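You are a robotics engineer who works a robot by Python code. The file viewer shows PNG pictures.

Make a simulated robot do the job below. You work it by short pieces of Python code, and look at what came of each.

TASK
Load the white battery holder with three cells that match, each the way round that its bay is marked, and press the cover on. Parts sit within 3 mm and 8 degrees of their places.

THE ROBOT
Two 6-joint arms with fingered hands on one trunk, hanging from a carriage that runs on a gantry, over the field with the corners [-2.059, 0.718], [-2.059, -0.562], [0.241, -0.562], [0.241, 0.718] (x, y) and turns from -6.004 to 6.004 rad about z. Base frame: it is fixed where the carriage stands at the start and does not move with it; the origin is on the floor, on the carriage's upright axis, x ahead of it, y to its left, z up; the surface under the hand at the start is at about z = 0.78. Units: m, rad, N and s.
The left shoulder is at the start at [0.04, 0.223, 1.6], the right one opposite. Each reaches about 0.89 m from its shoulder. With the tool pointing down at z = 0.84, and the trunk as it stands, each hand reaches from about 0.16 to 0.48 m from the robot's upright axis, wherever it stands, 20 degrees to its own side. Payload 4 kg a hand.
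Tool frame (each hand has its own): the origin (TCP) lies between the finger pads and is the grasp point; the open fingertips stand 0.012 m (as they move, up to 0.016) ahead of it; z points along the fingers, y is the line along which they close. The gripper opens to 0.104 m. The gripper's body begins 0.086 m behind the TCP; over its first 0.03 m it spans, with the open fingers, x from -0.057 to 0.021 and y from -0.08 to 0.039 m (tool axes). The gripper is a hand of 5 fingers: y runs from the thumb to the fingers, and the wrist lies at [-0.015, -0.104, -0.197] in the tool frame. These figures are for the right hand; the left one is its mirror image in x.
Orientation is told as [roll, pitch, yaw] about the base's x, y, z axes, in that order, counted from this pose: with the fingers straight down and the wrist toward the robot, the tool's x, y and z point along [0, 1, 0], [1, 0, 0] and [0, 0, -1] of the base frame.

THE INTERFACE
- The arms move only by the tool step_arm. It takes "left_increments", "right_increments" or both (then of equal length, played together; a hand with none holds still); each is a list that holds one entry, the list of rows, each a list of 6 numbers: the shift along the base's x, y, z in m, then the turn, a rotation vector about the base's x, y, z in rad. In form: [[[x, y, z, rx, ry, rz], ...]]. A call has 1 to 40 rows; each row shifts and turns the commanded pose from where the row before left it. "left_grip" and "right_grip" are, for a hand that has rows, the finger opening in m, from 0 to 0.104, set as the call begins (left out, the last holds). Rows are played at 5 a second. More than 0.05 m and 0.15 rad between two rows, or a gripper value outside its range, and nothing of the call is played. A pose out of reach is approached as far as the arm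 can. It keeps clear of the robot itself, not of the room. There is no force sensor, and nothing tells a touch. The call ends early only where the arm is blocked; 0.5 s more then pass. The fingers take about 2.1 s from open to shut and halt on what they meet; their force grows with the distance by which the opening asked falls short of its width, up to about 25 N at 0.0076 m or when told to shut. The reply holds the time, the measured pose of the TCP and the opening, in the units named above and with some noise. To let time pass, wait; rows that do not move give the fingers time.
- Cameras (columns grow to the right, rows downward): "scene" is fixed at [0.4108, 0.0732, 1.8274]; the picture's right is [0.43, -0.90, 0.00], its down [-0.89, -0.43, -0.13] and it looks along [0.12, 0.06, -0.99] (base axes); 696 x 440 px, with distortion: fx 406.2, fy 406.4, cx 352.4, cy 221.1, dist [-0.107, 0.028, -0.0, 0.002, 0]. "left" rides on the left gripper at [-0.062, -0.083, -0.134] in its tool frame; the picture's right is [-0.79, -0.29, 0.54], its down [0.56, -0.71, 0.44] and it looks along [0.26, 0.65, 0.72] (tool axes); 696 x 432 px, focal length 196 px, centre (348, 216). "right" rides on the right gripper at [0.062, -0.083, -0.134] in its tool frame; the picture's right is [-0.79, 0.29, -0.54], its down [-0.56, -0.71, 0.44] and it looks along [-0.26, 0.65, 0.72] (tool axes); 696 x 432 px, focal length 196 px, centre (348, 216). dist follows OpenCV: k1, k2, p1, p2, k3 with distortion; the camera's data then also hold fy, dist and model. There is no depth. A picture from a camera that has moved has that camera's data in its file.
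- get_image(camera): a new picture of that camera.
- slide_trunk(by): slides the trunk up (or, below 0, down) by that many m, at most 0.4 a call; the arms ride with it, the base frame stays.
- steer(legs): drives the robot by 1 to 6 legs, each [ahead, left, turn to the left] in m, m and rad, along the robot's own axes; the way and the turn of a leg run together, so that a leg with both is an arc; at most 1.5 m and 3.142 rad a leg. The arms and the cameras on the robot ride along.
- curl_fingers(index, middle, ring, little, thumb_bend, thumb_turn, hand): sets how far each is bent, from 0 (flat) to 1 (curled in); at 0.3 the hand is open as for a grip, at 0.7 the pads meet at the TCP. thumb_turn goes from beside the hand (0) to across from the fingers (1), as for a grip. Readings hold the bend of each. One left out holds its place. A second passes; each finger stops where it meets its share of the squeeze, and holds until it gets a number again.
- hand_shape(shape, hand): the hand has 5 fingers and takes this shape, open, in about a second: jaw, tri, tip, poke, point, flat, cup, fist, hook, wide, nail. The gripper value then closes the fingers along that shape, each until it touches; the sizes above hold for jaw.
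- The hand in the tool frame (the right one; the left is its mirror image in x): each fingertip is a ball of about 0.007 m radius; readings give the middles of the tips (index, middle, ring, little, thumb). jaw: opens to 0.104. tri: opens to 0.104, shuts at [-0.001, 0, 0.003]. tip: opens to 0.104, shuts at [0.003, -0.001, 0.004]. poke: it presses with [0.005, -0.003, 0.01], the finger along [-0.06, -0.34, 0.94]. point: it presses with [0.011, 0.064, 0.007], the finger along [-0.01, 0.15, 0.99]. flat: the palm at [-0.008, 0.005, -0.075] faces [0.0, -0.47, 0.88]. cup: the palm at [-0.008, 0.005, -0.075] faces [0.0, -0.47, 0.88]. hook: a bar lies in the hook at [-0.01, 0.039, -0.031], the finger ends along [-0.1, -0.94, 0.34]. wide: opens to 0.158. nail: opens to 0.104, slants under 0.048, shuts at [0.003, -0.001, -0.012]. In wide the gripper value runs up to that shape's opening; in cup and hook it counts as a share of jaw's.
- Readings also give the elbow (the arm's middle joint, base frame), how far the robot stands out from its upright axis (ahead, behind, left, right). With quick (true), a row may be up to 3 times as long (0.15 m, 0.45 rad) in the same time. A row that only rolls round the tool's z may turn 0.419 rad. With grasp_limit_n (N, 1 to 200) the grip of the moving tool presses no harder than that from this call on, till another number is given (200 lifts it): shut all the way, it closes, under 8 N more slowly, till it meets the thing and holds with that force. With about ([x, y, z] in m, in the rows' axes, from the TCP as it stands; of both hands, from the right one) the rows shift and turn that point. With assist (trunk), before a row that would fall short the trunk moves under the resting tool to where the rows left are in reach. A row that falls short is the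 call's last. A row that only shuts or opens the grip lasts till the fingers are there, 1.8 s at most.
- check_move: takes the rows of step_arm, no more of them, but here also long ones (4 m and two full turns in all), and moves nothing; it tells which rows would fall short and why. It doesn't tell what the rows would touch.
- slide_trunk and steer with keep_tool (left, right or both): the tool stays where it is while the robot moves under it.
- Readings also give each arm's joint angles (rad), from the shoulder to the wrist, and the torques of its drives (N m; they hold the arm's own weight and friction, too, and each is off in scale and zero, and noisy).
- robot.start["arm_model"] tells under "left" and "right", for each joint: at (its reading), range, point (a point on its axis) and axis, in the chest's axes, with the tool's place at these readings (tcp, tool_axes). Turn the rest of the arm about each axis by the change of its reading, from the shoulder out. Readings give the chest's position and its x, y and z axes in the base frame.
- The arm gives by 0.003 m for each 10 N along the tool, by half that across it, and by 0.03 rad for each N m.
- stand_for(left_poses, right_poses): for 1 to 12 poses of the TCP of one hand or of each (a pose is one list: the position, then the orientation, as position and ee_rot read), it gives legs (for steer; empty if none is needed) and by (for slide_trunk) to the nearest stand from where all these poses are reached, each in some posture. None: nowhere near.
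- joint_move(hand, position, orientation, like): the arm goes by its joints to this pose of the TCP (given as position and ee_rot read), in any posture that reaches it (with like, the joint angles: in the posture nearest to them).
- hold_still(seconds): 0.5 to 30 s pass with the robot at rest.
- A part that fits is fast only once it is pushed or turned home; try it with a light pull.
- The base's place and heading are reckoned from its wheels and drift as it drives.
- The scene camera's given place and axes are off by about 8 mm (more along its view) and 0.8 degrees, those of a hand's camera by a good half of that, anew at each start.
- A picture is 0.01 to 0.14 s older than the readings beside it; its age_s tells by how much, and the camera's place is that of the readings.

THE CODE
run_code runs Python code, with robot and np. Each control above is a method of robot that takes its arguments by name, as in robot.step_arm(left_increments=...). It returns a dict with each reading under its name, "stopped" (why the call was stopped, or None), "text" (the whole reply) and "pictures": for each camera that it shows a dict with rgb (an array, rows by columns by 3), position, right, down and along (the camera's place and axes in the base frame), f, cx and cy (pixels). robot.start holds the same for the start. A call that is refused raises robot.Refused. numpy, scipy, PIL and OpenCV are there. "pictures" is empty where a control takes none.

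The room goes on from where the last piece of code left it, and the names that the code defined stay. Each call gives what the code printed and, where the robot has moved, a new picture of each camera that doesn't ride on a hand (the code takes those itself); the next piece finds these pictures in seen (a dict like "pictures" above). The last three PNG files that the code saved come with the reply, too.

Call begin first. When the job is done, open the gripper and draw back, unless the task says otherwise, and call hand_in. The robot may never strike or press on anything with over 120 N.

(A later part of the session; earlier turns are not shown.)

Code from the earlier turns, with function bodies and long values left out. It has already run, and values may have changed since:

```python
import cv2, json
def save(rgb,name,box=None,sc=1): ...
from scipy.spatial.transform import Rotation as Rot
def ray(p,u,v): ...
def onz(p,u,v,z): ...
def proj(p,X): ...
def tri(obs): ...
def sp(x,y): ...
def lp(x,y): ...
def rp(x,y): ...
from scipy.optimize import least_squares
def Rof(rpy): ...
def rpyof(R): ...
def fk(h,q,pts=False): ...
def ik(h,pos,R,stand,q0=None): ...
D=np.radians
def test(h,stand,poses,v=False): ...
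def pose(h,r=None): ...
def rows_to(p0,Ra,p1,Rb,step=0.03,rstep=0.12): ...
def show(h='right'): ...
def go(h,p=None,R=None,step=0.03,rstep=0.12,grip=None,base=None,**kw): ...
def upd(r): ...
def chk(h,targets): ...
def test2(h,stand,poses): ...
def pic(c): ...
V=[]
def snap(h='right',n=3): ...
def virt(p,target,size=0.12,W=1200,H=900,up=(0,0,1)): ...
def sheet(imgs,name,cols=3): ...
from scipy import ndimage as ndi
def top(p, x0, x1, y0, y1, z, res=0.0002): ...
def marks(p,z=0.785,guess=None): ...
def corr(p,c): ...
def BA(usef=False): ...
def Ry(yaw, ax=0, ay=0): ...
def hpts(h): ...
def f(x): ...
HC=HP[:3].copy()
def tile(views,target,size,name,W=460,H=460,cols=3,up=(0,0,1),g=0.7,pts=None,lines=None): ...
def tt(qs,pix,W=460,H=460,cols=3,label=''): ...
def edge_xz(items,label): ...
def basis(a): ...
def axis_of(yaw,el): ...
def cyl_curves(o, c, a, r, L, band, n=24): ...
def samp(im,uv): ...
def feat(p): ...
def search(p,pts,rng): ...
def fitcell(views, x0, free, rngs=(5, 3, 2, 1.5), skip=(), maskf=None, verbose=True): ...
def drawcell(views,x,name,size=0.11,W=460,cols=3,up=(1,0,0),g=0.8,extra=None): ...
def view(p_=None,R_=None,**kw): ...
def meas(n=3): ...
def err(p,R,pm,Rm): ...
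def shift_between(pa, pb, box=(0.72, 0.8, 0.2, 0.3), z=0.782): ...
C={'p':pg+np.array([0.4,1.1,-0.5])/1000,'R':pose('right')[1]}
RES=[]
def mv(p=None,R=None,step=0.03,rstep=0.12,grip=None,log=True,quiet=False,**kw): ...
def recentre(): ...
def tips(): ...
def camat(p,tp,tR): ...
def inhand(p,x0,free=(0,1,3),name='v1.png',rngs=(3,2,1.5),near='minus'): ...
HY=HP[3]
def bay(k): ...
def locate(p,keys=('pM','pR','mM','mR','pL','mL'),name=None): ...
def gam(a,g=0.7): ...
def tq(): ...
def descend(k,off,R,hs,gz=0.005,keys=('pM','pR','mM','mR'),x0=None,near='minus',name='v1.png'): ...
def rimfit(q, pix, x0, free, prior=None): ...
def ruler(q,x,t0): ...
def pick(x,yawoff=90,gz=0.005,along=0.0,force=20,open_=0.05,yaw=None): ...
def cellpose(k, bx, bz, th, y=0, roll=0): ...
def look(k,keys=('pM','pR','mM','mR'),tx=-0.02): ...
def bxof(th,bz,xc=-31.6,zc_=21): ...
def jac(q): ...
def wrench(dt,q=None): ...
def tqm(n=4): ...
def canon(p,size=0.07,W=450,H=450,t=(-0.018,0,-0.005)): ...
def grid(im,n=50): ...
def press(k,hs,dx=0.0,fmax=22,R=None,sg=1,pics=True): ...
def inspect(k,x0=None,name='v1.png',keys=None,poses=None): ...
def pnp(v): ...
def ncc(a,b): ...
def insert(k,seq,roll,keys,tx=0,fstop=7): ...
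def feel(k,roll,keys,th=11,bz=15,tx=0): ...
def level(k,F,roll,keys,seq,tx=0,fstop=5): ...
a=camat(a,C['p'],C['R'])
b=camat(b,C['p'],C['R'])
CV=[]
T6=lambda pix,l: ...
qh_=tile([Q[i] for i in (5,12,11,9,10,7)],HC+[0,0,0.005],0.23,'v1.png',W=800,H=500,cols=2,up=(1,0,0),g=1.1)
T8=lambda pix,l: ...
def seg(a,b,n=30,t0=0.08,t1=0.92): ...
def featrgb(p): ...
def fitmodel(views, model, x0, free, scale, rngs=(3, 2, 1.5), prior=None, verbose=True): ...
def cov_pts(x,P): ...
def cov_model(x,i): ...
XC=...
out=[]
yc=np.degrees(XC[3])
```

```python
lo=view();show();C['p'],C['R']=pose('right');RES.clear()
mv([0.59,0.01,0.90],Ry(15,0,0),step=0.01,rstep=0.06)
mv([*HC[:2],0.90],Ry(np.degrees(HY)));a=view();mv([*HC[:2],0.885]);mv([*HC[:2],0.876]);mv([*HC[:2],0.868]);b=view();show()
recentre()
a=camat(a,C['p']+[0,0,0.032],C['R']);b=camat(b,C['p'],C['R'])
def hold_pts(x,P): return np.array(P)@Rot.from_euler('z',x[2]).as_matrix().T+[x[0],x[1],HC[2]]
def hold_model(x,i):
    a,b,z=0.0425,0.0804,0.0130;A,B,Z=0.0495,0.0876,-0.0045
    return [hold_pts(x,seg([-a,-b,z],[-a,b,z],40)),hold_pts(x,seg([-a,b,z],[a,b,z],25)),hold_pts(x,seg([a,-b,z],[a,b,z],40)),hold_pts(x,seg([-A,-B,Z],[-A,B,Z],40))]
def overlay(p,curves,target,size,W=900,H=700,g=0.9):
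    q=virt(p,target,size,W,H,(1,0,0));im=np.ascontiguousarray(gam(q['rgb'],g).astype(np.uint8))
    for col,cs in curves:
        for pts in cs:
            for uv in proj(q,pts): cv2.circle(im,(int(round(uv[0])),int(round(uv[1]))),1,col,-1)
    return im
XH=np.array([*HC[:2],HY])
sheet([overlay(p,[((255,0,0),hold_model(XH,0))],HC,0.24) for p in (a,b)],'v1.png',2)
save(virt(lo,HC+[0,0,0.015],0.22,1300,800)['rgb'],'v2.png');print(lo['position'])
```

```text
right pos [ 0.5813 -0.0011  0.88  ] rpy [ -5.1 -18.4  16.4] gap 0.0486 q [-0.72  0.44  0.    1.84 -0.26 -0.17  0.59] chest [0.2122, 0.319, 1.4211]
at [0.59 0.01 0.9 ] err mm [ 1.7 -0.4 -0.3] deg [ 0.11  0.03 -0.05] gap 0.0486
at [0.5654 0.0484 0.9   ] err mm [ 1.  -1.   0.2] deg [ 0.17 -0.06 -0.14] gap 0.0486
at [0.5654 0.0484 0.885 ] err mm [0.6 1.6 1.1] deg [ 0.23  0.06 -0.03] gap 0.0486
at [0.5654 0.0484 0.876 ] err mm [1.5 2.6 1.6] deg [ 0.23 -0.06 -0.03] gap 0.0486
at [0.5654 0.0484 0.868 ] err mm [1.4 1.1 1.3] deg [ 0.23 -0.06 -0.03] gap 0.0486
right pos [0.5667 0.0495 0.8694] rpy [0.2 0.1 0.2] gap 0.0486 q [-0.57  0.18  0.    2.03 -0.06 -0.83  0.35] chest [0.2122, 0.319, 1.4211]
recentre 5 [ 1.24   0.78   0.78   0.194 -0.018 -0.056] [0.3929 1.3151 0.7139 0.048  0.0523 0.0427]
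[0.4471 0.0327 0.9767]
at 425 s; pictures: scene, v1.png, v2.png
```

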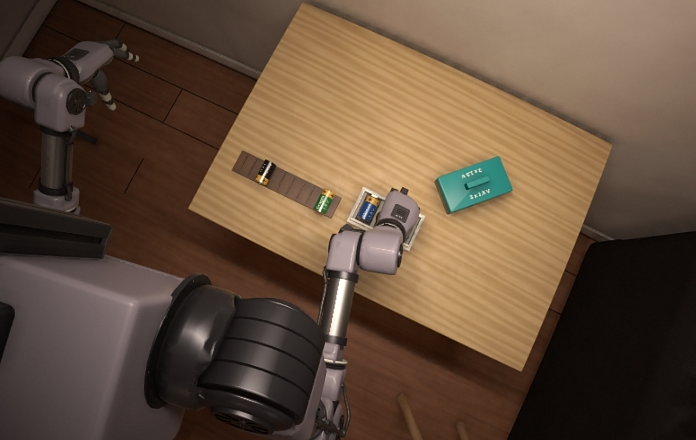

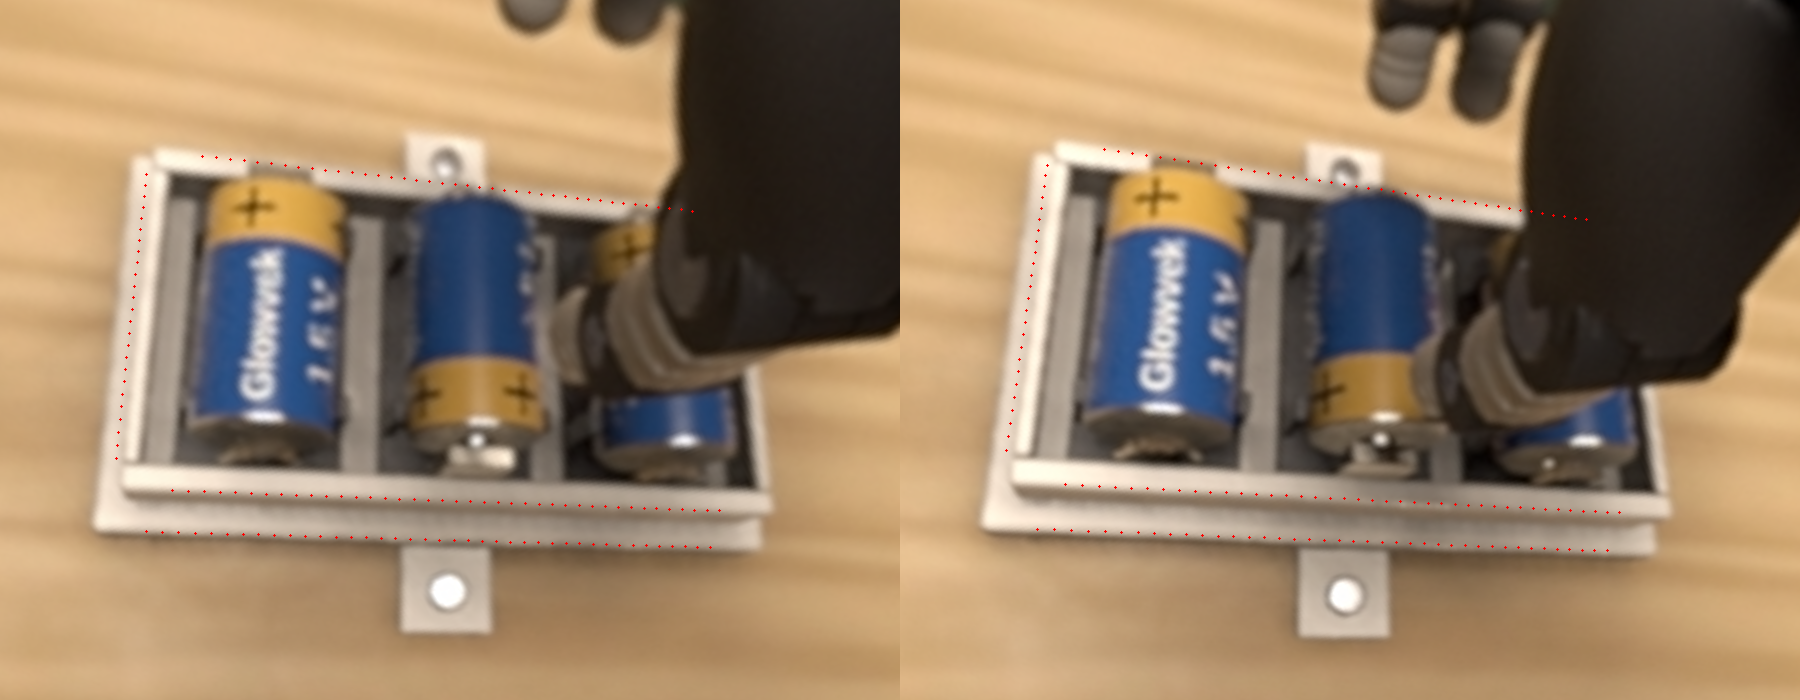

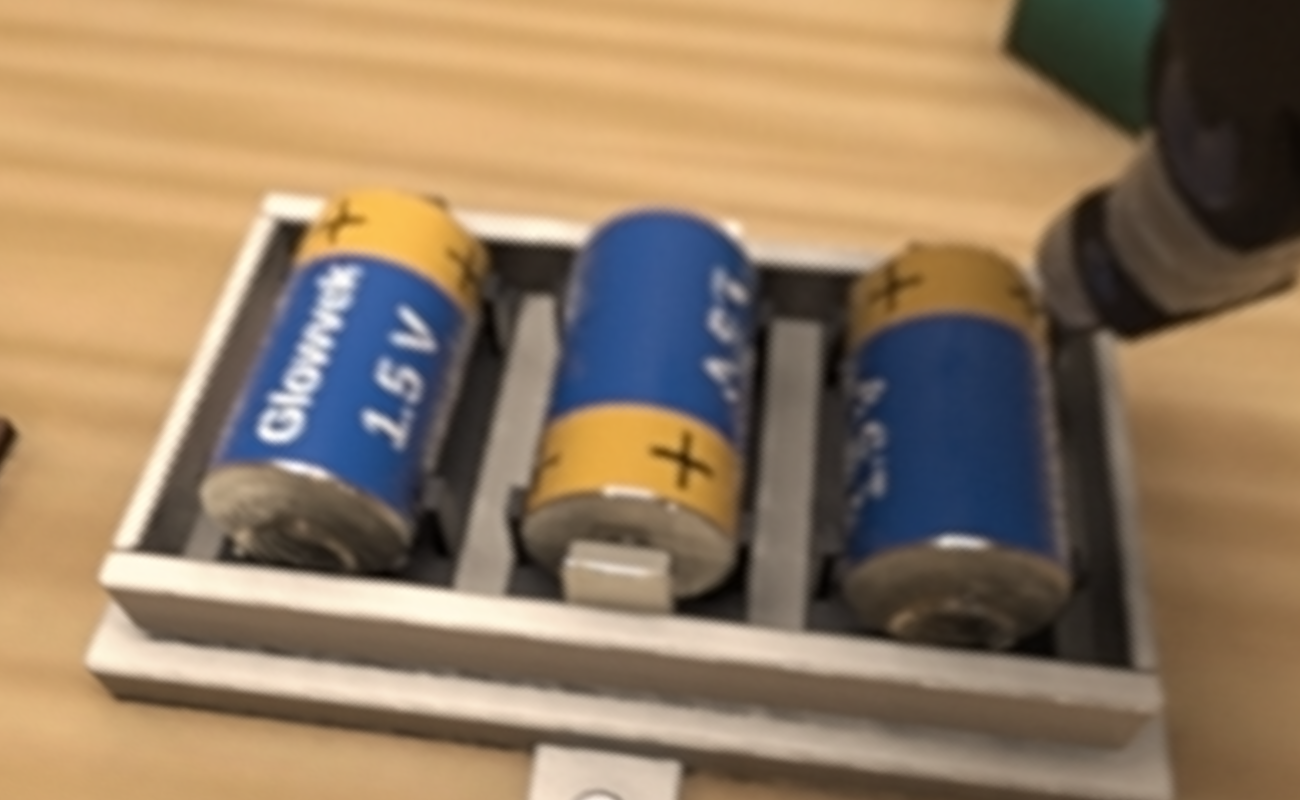

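```python
HF=dict(rfl=(0.0425,0.0804,0.013),rnl=(-0.0425,0.0804,0.013),rnr=(-0.0425,-0.0804,0.013),lnl=(-0.0495,0.0876,-0.0055),lnr=(-0.0495,-0.0876,-0.0055),sn=(-0.0615,0,-0.0107),sf=(0.0615,0,-0.0107))
def holder_off(q,pix):
    for k,(u,v) in pix.items():
        X=hold_pts(XH,[HF[k]])[0];print(' ',k,np.round((onz(q,u,v,X[2])-X)[:2]*1000,1),end=';')
    print()
qa=virt(a,HC,0.24,900,700,(1,0,0));qb=virt(b,HC,0.24,900,700,(1,0,0))
holder_off(qa,dict(rfl=(155,149),rnl=(122,487),rnr=(772,511),lnl=(93,530),lnr=(762,549),sn=(447,591),sf=(445,163)))
holder_off(qb,dict(rfl=(156,143),rnl=(111,481),rnr=(771,514),lnl=(80,528),lnr=(755,553),sn=(445,596),sf=(445,171)))
REFH=(b,C['p'].copy(),C['R'].copy())
mv([*HC[:2],0.90]);mv([*XC[:2],0.90],Ry(yc),grip=0.045,step=0.025)
mv([*XC[:2],0.87]);v=view();CVall=CV;CV=[camat(v,C['p'],C['R'])]
XC2=fitmodel(CV,cov_model,XC,[0,1,3],[1e-3]*3+[.02]*3+[1e-3]*3,rngs=(5,3,2));print(XC2[:3],np.degrees(XC2[3]))
save(overlay(CV[0],[((255,0,0),cov_model(XC2,0))],XC2[:3],0.24),'v1.png')
```

```text
rfl [ 0.4 -1.5];  rnl [ 0.3 -2. ];  rnr [ 0.4 -2.3];  lnl [ 0.1 -2. ];  lnr [ 0.  -2.2];  sn [-0.2 -1.6];  sf [ 0.7 -1.2];
  rfl [-0.2 -1.4];  rnl [ 0.1 -1.8];  rnr [ 0.3 -2.3];  lnl [-0.2 -1.8];  lnr [-0.  -1.7];  sn [-0.9 -1.4];  sf [ 0.9 -1.6];
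at [0.5654 0.0484 0.9   ] err mm [1.  1.3 0.1] deg [ 0.04 -0.04  0.03] gap 0.0486
at [ 0.7369 -0.1145  0.9   ] err mm [-0.3 -0.9  0.6] deg [ 0.12 -0.04  0.4 ] gap 0.0455
at [ 0.7369 -0.1145  0.87  ] err mm [-0.3 -0.1  1.8] deg [0.04 0.12 0.29] gap 0.0455
mad 0.12
[ 0.7371 -0.1158  0.824 ] 45.38504022980052
at 429 s; pictures: scene, v1.png
```

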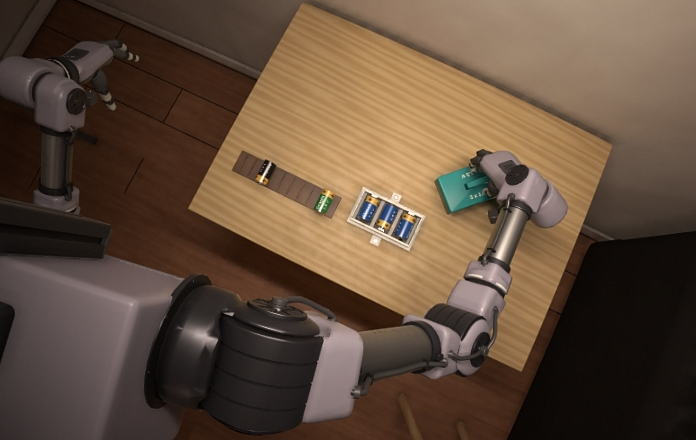

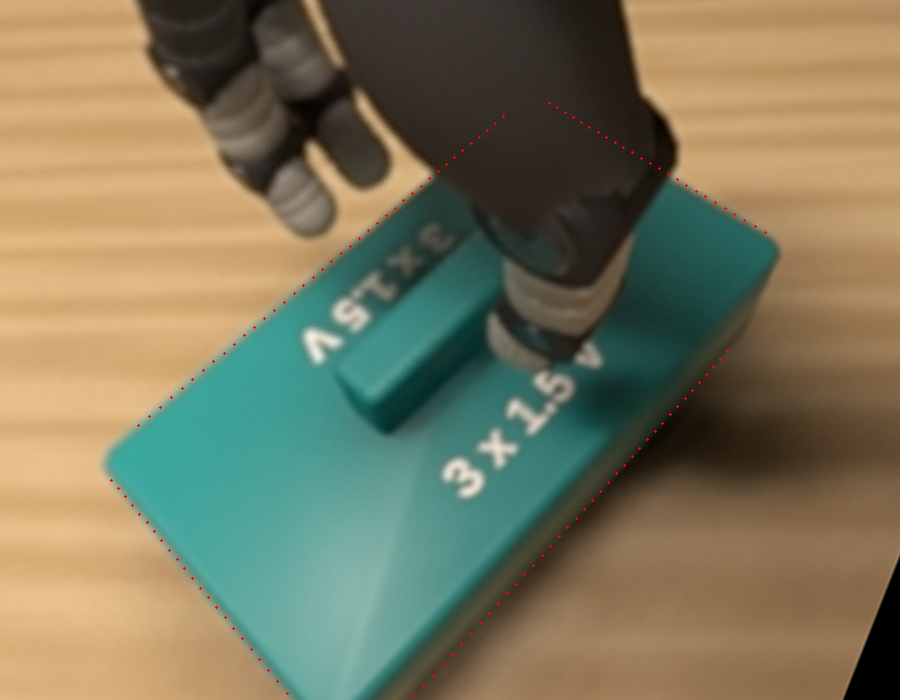

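```python
yc=np.degrees(XC2[3])
mv([*XC2[:2],0.8395],Ry(yc),step=0.008,grip=0.035);v0=view()
mv(grip=0.02);mv(grip=0.0,grasp_limit_n=20);upd(robot.hold_still(seconds=0.5));tips();v1=view()
mv(C['p']+[0,0,0.015],step=0.004);v2=view();tips()
R00=Ry(0)
def cov_inhand(v,x0,free=(0,1,3),prior=None):
    global CV
    CV=[camat(v,[0,0,0],R00)]
    x=fitmodel(CV,cov_model2,x0,free,[1e-3]*3+[.02]*3+[1e-3]*3,rngs=(4,3,2),prior=prior,verbose=False);print('cover in hand',np.round(x[:3]*1000,1),'yaw,rx,ry',np.round(np.degrees(x[3:6]),2));return x,CV[0]
def cov_model2(x,i):
    a,b,H=x[6:9];z=-0.0007
    return [cov_pts(x,seg([a,0.01,z],[a,b,z],30)),cov_pts(x,seg([-a,b,z],[a,b,z],30)),cov_pts(x,seg([-a,-b,z],[-0.005,-b,z],15,0.15,0.9)),cov_pts(x,seg([-a,-b,-H],[-a,b,-H],40))]
X0=np.array([0,0,-0.0155,0,0,0,*XC[6:]])
ims=[]
for v in (v0,v1,v2):
    x,q=cov_inhand(v,X0);ims.append(overlay(q,[((255,0,0),cov_model2(x,0))],[-0.01,0.01,-0.03],0.24,600,480))
sheet(ims,'v1.png',3);save(v2['rgb'],'v2.png',None,2)
```

```text
at [ 0.7371 -0.1158  0.8395] err mm [-0.2 -0.3  2. ] deg [0.08 0.   0.22] gap 0.0319
at [ 0.7371 -0.1158  0.8395] err mm [-0.5 -0.3  2. ] deg [-0.    0.08  0.22] gap 0.0198
at [ 0.7371 -0.1158  0.8395] err mm [-0.6 -0.1  1.8] deg [0.08 0.   0.22] gap 0.0118
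[[7.6, 13.1, 3.4], [-10.4, 11.3, 2.4], [-0.3, -13.2, 1.6]] [0.66, 0.67, 1.0, 1.0, 0.65, 1.0]
at [ 0.7371 -0.1158  0.8545] err mm [-0.7 -1.8 -0.3] deg [-0.    0.08  0.22] gap 0.0117
[[7.6, 13.1, 3.5], [-10.8, 11.6, 3.9], [-0.3, -13.2, 1.6]] [0.66, 0.66, 1.0, 1.0, 0.65, 1.0]
cover in hand [  0.6   0.6 -15.5] yaw,rx,ry [0.03 0.   0.  ]
cover in hand [  0.    0.5 -15.5] yaw,rx,ry [-1.29  0.    0.  ]
cover in hand [ -0.8   1.2 -15.5] yaw,rx,ry [-1.88  0.    0.  ]
at 436 s; pictures: scene, v1.png, v2.png
```

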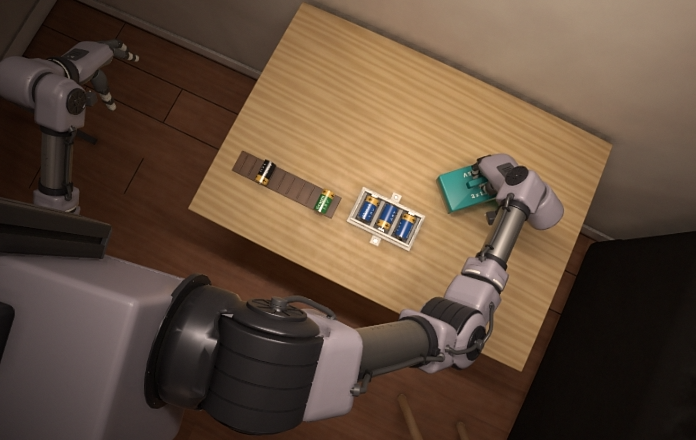

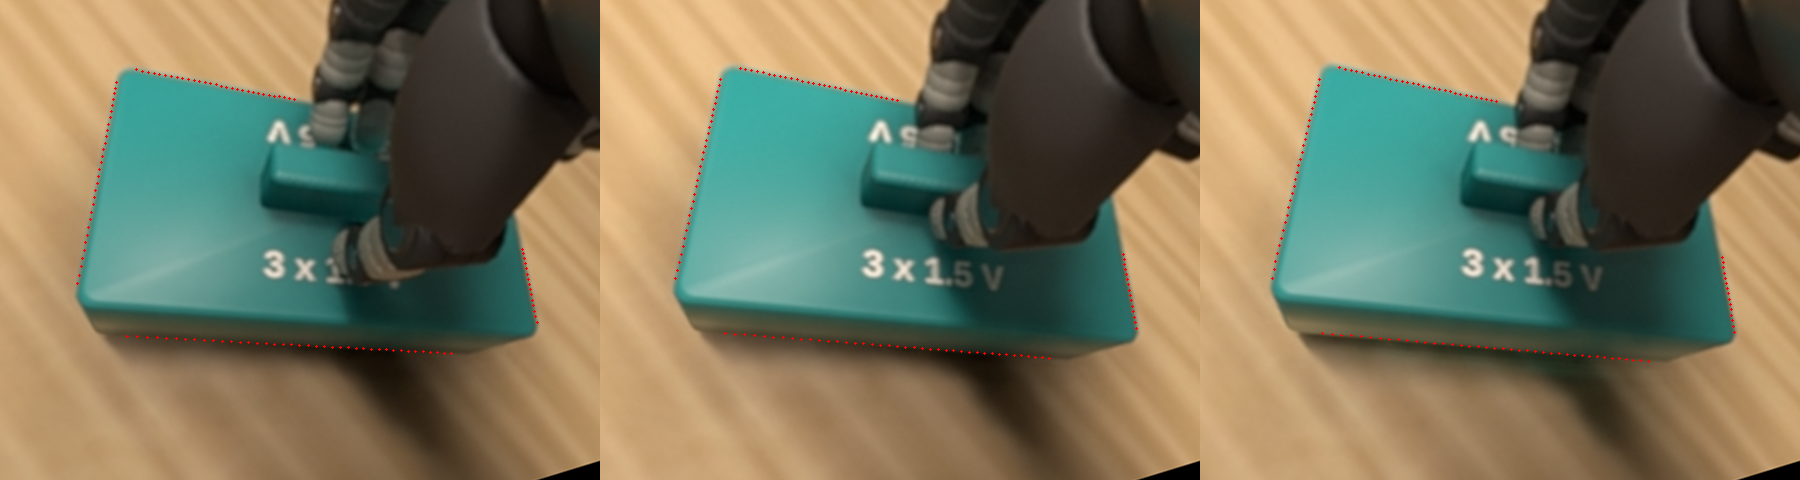

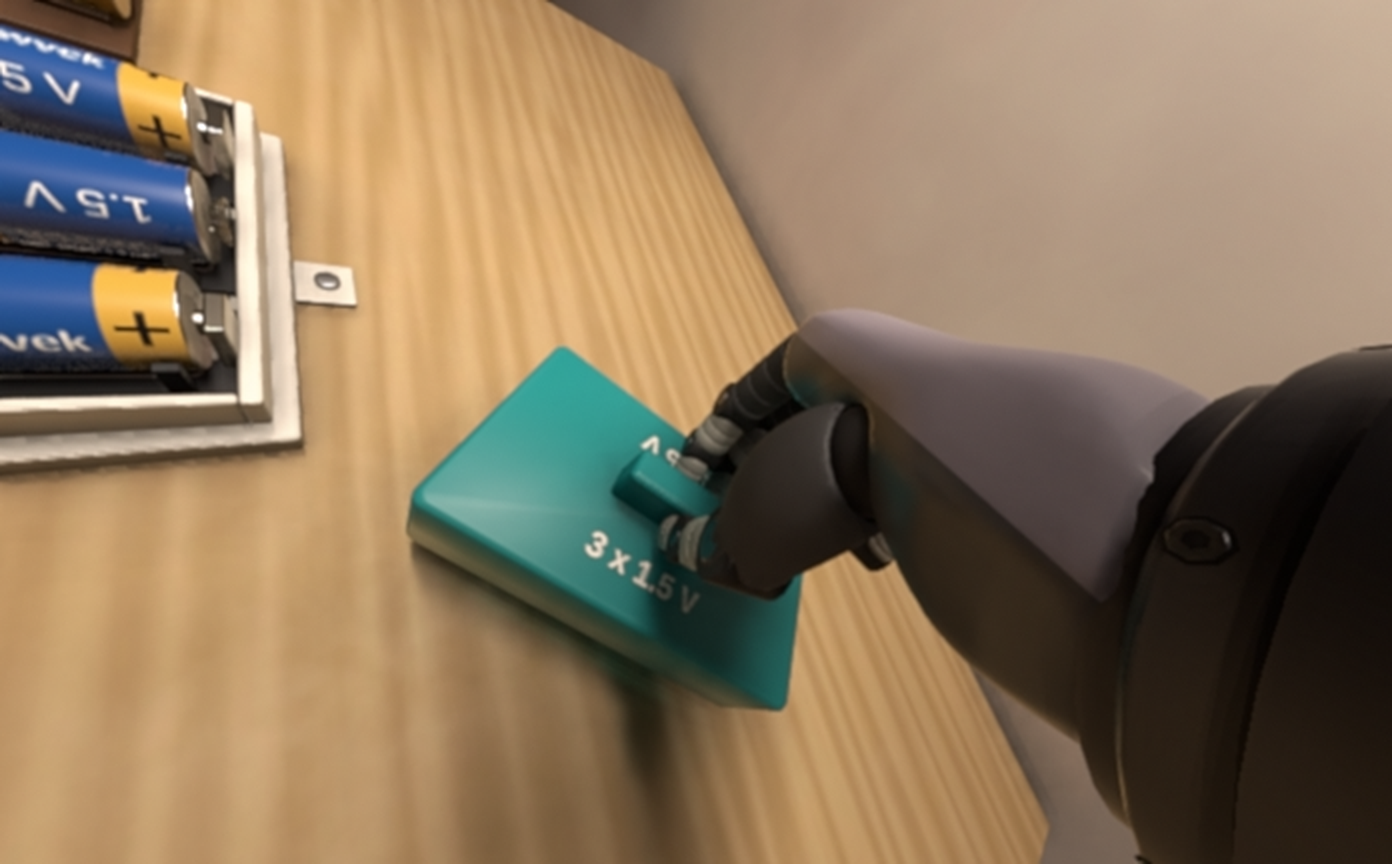

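```python
xref,qref=cov_inhand(v1,X0)
def teal(p):
    a=np.asarray(p['rgb'],float);t=(a[...,1]-a[...,0])/(a[...,1]+a[...,0]+10)
    return ndi.gaussian_filter(np.clip(t,0.0,0.25)/0.25,0.7)
uu,vv_=np.meshgrid(np.arange(-0.040,0.0501,0.0006),np.arange(-0.088,0.0881,0.0006),indexing='ij')
msk=((vv_>0.078)&(uu>-0.04)&(uu<0.04))|((uu>0.040)&(vv_>0.015)&(vv_<0.078))|((vv_<-0.078)&(uu<-0.012)&(uu>-0.04))|((uu<-0.019)&(uu>-0.034)&(abs(vv_)<0.034))|((uu>0.022)&(uu<0.034)&(vv_>0.012)&(vv_<0.034))
PT=np.c_[uu[msk],vv_[msk],np.zeros(msk.sum())]
def smp(I,uv): return ndi.map_coordinates(I,[uv[:,1],uv[:,0]],order=1,mode='nearest')
Iref=smp(teal(qref),proj(qref,cov_pts(xref,PT)))
def cov6(v,x0,ret=False):
    q=camat(v,[0,0,0],R00);I=teal(q);x=np.array(x0,float)
    def f(z):
        y=x.copy();y[:6]=z;return smp(I,proj(q,cov_pts(y,PT)))-Iref
    r=least_squares(f,x[:6],x_scale=[1e-3]*3+[.01]*3,loss='soft_l1',f_scale=0.1,jac=lambda z:np.stack([(f(z+e)-f(z-e))/(2*e.sum()) for e in np.diag([1e-4]*3+[1e-3]*3)],1));x[:6]=r.x
    bc=cov_pts(x,[[0,0,-0.042]])[0]
    print('cover6 top',np.round(x[:3]*1000,1),'yaw,rx,ry',np.round(np.degrees(x[3:6]),2),'mouth',np.round(bc*1000,1),'rms',round(np.sqrt(np.mean(r.fun**2)),3));return x
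cov6(v0,X0);x6=cov6(v2,xref)
mv([*C['p'][:2],0.912],step=0.012)
mv([HC[0],HC[1]-0.0018,0.912],Ry(np.degrees(HY)+1.8),step=0.015,rstep=0.07);v3=view();tips()
x6=cov6(v3,x6);save(v3['rgb'],'v2.png',None,2)
```

```text
cover in hand [  0.    0.5 -15.5] yaw,rx,ry [-1.29  0.    0.  ]
cover6 top [  0.4   0.5 -15.8] yaw,rx,ry [-0.13  0.1  -0.33] mouth [  0.6   0.6 -57.8] rms 0.247
cover6 top [ -0.1   0.8 -15.6] yaw,rx,ry [-1.43  1.17  1.01] mouth [ -0.8   1.6 -57.5] rms 0.037
at [ 0.7371 -0.1158  0.912 ] err mm [1.9 0.8 2.2] deg [-0.    0.08  0.22] gap 0.0117
at [0.5654 0.0466 0.912 ] err mm [-0.7 -0.7  2. ] deg [-0.07  0.23  0.01] gap 0.0119
[[7.1, 12.3, 4.4], [-9.6, 11.5, 3.3], [-0.3, -13.2, 1.6]] [0.66, 0.67, 1.0, 1.0, 0.65, 1.0]
cover6 top [ -0.3   0.9 -15.6] yaw,rx,ry [-3.04  0.31  0.4 ] mouth [ -0.6   1.1 -57.6] rms 0.072
at 441 s; pictures: scene, v2.png
```

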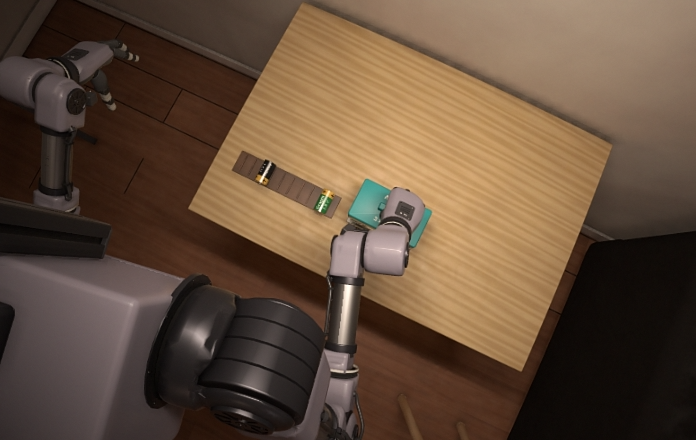

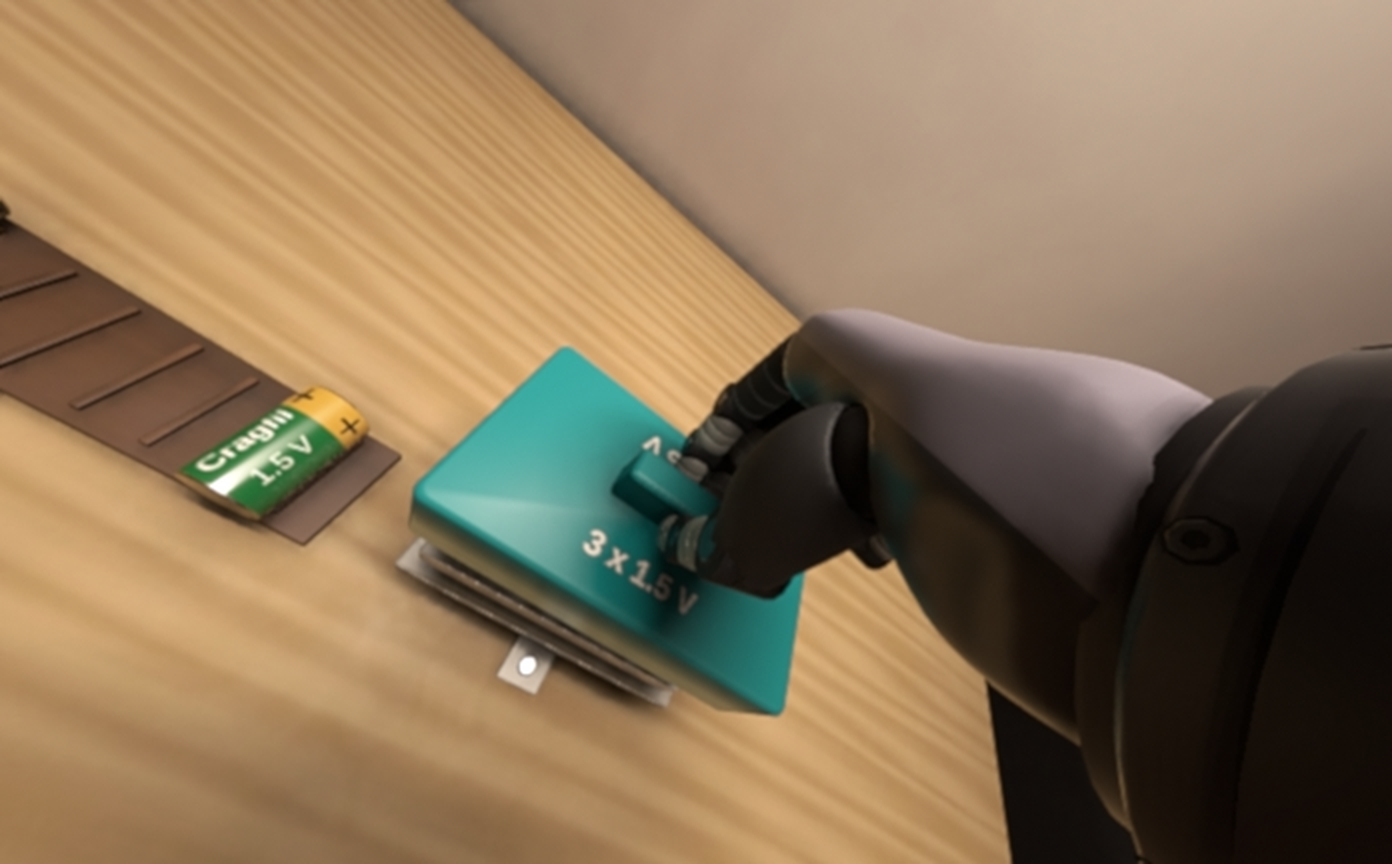

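```python
def hmodel(x,i):
    A,B,Z=0.0495,0.0876,-0.0055;zt=-0.0125
    return [hold_pts(x,seg([-A,0.016,Z],[-A,B,Z],25)),hold_pts(x,seg([-A,-B,Z],[-A,-0.016,Z],25)),hold_pts(x,seg([-A,B,Z],[-A+0.007,B,Z],10,0.2,1)),
            hold_pts(x,seg([-0.0725,-0.011,zt],[-0.0725,0.011,zt],14)),hold_pts(x,seg([-0.0725,0.011,zt],[-0.055,0.011,zt],12)),hold_pts(x,seg([-0.0725,-0.011,zt],[-0.055,-0.011,zt],12))]
xr=fitmodel([REFH[0]],hmodel,XH+[0,-0.0018,0],[0,1,2],[1e-3,1e-3,.01]);print((xr-XH)*[1000,1000,57.3])
BIAS=xr-(XH+[0,-0.0018,0])
def hloc(v,x0):
    q=camat(v,C['p'],C['R']);x=fitmodel([q],hmodel,x0+BIAS,[0,1,2],[1e-3,1e-3,.01],verbose=False)-BIAS
    print('holder off',np.round((x-XH)*[1000,1000,57.3],2));return x,q
def cov_world(x6):
    # cover pose in the command frame
    Rw=C['R']@R00.T;Rcv=Rw@Rot.from_euler('xyz',[x6[4],x6[5],x6[3]]).as_matrix()
    return C['p']+Rw@cov_pts(x6,[[0,0,-0.042]])[0],Rcv
def cov_target(x6,xh,zm,rx=0,ry=0,d=(0,0)):
    Rcv=Rot.from_euler('xyz',[D(rx),D(ry),xh[2]]).as_matrix();Rw=Rcv@Rot.from_euler('xyz',[x6[4],x6[5],x6[3]]).as_matrix().T
    return np.array([xh[0]+d[0]/1000,xh[1]+d[1]/1000,zm])-Rw@cov_pts(x6,[[0,0,-0.042]])[0],Rw@R00
def cstep(zm,upd_h=True,**kw):
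    global x6,xh_
    mv(*cov_target(x6,xh_,zm,**kw),step=0.004,rstep=0.02,log=False);v=view();x6=cov6(v,x6);xn,q=hloc(v,xh_)
    m,Rcv=cov_world(x6);print('   mouth-holder mm',np.round((m[:2]-xn[:2])*1000,1),'z',round(m[2],4),'rpy',np.round(np.degrees(Rot.from_matrix(Rcv).as_euler('xyz')-[0,0,xn[2]]),2),'tq',tq())
    if upd_h: xh_=0.5*(xh_+xn)
    return overlay(q,[((255,0,0),hmodel(xn+BIAS,0))],HC+[-0.04,0.01,0],0.22,900,400)
xh_=XH+[0,-0.0018,0];xh_,_=hloc(v3,xh_)
ims=[cstep(z) for z in (0.842,0.832,0.822,0.815)]
sheet(ims,'v1.png',2)
```

```text
mad 0.19
[-0.6263 -2.1797 -0.1546]
holder off [-0.48 -0.9  -0.14]
at [0.5652 0.0467 0.8996] err mm [-0.8  0.7  0.5] deg [ 0.09  0.1  -0.06] gap 0.0119
cover6 top [ -0.3   0.9 -15.6] yaw,rx,ry [-3.06  0.35  0.49] mouth [ -0.6   1.1 -57.6] rms 0.073
holder off [-0.64 -2.01  0.04]
   mouth-holder mm [0.1 1.1] z 0.842 rpy [ 0.04  0.09 -0.2 ] tq [-0.48  4.13 -0.66  6.75 -1.09  0.74  0.12]
at [0.5651 0.0462 0.8896] err mm [ 0.2  0.  -0.2] deg [-0.2  -0.    0.34] gap 0.0117
cover6 top [ -0.5   0.4 -15.5] yaw,rx,ry [-1.14  0.53  0.56] mouth [ -1.    0.8 -57.5] rms 0.073
holder off [-0.9  -1.19 -0.15]
   mouth-holder mm [ 0.  -0.6] z 0.8321 rpy [0.17 0.09 2.02] tq [-0.44  3.71 -0.66  6.76 -1.08  0.75  0.12]
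at [0.5651 0.0468 0.8795] err mm [0.3 0.9 1.1] deg [-0.09 -0.02  0.42] gap 0.0118
cover6 top [ -0.5   0.5 -15.5] yaw,rx,ry [-1.61  0.5   0.51] mouth [ -0.9   0.9 -57.5] rms 0.071
holder off [-1.09 -1.74 -0.48]
   mouth-holder mm [0.4 0.5] z 0.822 rpy [-0.03 -0.06 -0.08] tq [-0.14  3.41 -0.62  6.66 -1.06  0.75  0.11]
at [0.5649 0.0465 0.8725] err mm [-0.6  0.6  0.4] deg [-0.11 -0.08  0.14] gap 0.0118
cover6 top [ -0.5   0.5 -15.5] yaw,rx,ry [-1.61  0.5   0.46] mouth [ -0.9   0.9 -57.5] rms 0.071
holder off [-1.29 -1.75 -0.26]
   mouth-holder mm [0.4 0.2] z 0.815 rpy [ 0.   -0.05 -0.03] tq [-0.35  3.23 -0.68  6.7  -1.07  0.75  0.12]
at 447 s; pictures: scene, v1.png
```

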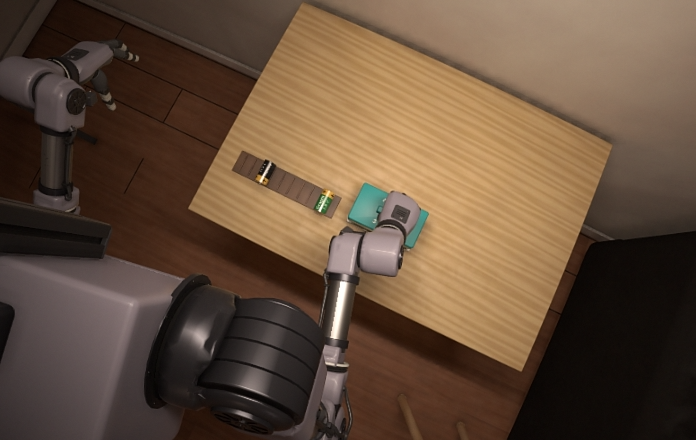

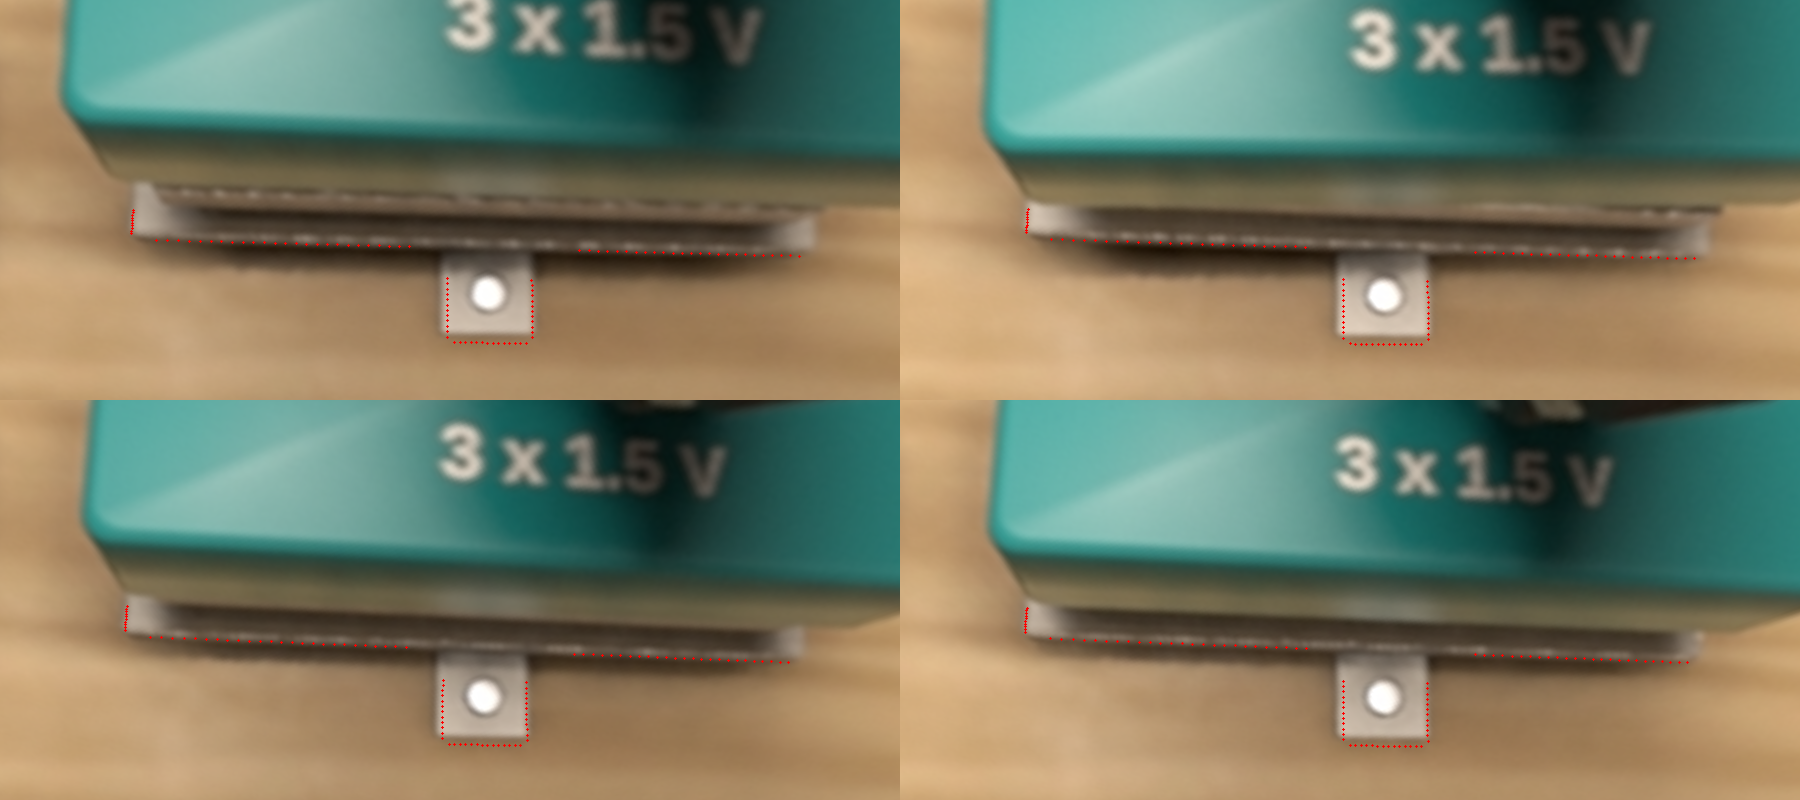

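```python
def screw(q):
    X=hold_pts(XH,[HF['sn']])[0];im,P=top(q,X[0]-0.008,X[0]+0.008,X[1]-0.009,X[1]+0.007,X[2],0.0001);g=im[...,2]
    a=g>(g.max()+np.median(g))/2;lab,n=ndi.label(a);a=lab==1+np.argmax(np.bincount(lab.ravel())[1:]);return (P[a].mean(0)-X)[:2]*1000
s_ref=screw(REFH[0]);s_now=screw(camat(V[-1],C['p'],C['R']));print(s_ref,s_now,'holder off by screw',s_now-s_ref+[0,-1.8])
def hloc(v,x0):
    q=camat(v,C['p'],C['R']);x=fitmodel([q],hmodel,x0+BIAS,[0,1,2],[1e-3,1e-3,.01],verbose=False)-BIAS
    s=screw(q)-s_ref+[0,-1.8];x[0]=XH[0]+s[0]/1000;x[1]=0.5*(x[1]+XH[1]+s[1]/1000)
    print('holder off',np.round((x-XH)*[1000,1000,57.3],2));return x,q
xh_,_=hloc(V[-1],xh_)
ims=[cstep(0.8135)];fr=tqm(3)
for z in (0.811,0.809,0.807,0.805,0.803):
    ims.append(cstep(z,upd_h=False));w=wrench(tqm(1)-fr);print('   F',w)
    if w[0][2]>3:break
sheet(ims,'v1.png',2)
```

```text
[-0.6594 -1.2638] [-0.9687 -0.4333] holder off by screw [-0.3093 -0.9695]
holder off [-0.31 -1.36 -0.26]
at [0.5655 0.0467 0.871 ] err mm [ 0.7  0.9 -0. ] deg [-0.11 -0.13  0.11] gap 0.0117
cover6 top [ -0.5   0.9 -15.6] yaw,rx,ry [-3.33  0.28  0.2 ] mouth [ -0.6   1.1 -57.6] rms 0.073
holder off [-0.57 -1.67 -0.11]
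   mouth-holder mm [0.5 0.6] z 0.8134 rpy [-0.2  -0.28 -1.88] tq [-0.26  3.24 -0.65  6.67 -1.07  0.76  0.13]
at [0.5655 0.0461 0.8686] err mm [1.3 1.1 1.5] deg [-0.04 -0.16  0.15] gap 0.0117
cover6 top [ -0.5   0.7 -15.6] yaw,rx,ry [-2.81  0.16  0.36] mouth [ -0.8   0.9 -57.6] rms 0.073
holder off [-0.85 -2.01  0.06]
   mouth-holder mm [0.3 0.2] z 0.811 rpy [-0.13  0.16  0.28] tq [-0.15  3.64 -0.74  6.64 -1.05  0.78  0.13]
   F (array([-0.2, -0.1,  0.1]), array([-0.02, -0.03,  0.  ]))
at [0.5654 0.0462 0.8666] err mm [ 1.   0.6 -0.7] deg [0.   0.06 0.09] gap 0.0117
cover6 top [ -0.6   0.7 -15.6] yaw,rx,ry [-2.89  0.17  0.45] mouth [ -0.9   0.9 -57.6] rms 0.072
holder off [-0.82 -1.64  0.04]
   mouth-holder mm [0.3 0.1] z 0.809 rpy [ 0.01  0.1  -0.3 ] tq [-0.04  3.9  -0.78  6.7  -1.06  0.79  0.13]
   F (array([-0.3,  0.4, -0.1]), array([-0.1 , -0.02, -0.05]))
at [0.5654 0.0462 0.8646] err mm [1.1 0.1 0.4] deg [0.01 0.16 0.01] gap 0.0117
cover6 top [ -0.6   0.8 -15.6] yaw,rx,ry [-2.9   0.28  0.49] mouth [ -0.9   1.  -57.6] rms 0.073
holder off [-0.35 -1.48  0.12]
   mouth-holder mm [-0.1  0.1] z 0.807 rpy [ 0.11  0.03 -0.31] tq [-0.08  3.55 -0.67  6.68 -1.04  0.8   0.12]
   F (array([-0.6,  0.1,  0.4]), array([-0.03, -0.03, -0.02]))
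at [0.5654 0.0462 0.8626] err mm [1.2 1.1 0.9] deg [0.12 0.19 0.01] gap 0.0117
cover6 top [ -0.5   0.8 -15.6] yaw,rx,ry [-2.9   0.28  0.43] mouth [ -0.8   1.  -57.6] rms 0.072
holder off [-0.33 -1.64  0.12]
   mouth-holder mm [-0.1  0.1] z 0.805 rpy [ 0.   -0.05 -0.31] tq [-0.07  3.51 -0.69  6.62 -1.04  0.79  0.11]
   F (array([-0.3,  0.1,  0.4]), array([-0.04,  0.01, -0.03]))
at [0.5654 0.0462 0.8606] err mm [0.8 0.8 0.6] deg [0.12 0.14 0.01] gap 0.0117
cover6 top [ -0.6   0.6 -15.6] yaw,rx,ry [-2.63  0.45  0.68] mouth [ -1.    0.9 -57.6] rms 0.07
holder off [-0.38 -1.53  0.17]
   mouth-holder mm [-0.3 -0.1] z 0.803 rpy [ 0.16  0.25 -0.08] tq [-0.09  3.13 -0.71  6.66 -1.13  0.74  0.13]
   F (array([-0.6, -0.3,  0.6]), array([ 0.05, -0.  , -0.01]))
at 458 s; pictures: scene, v1.png
```

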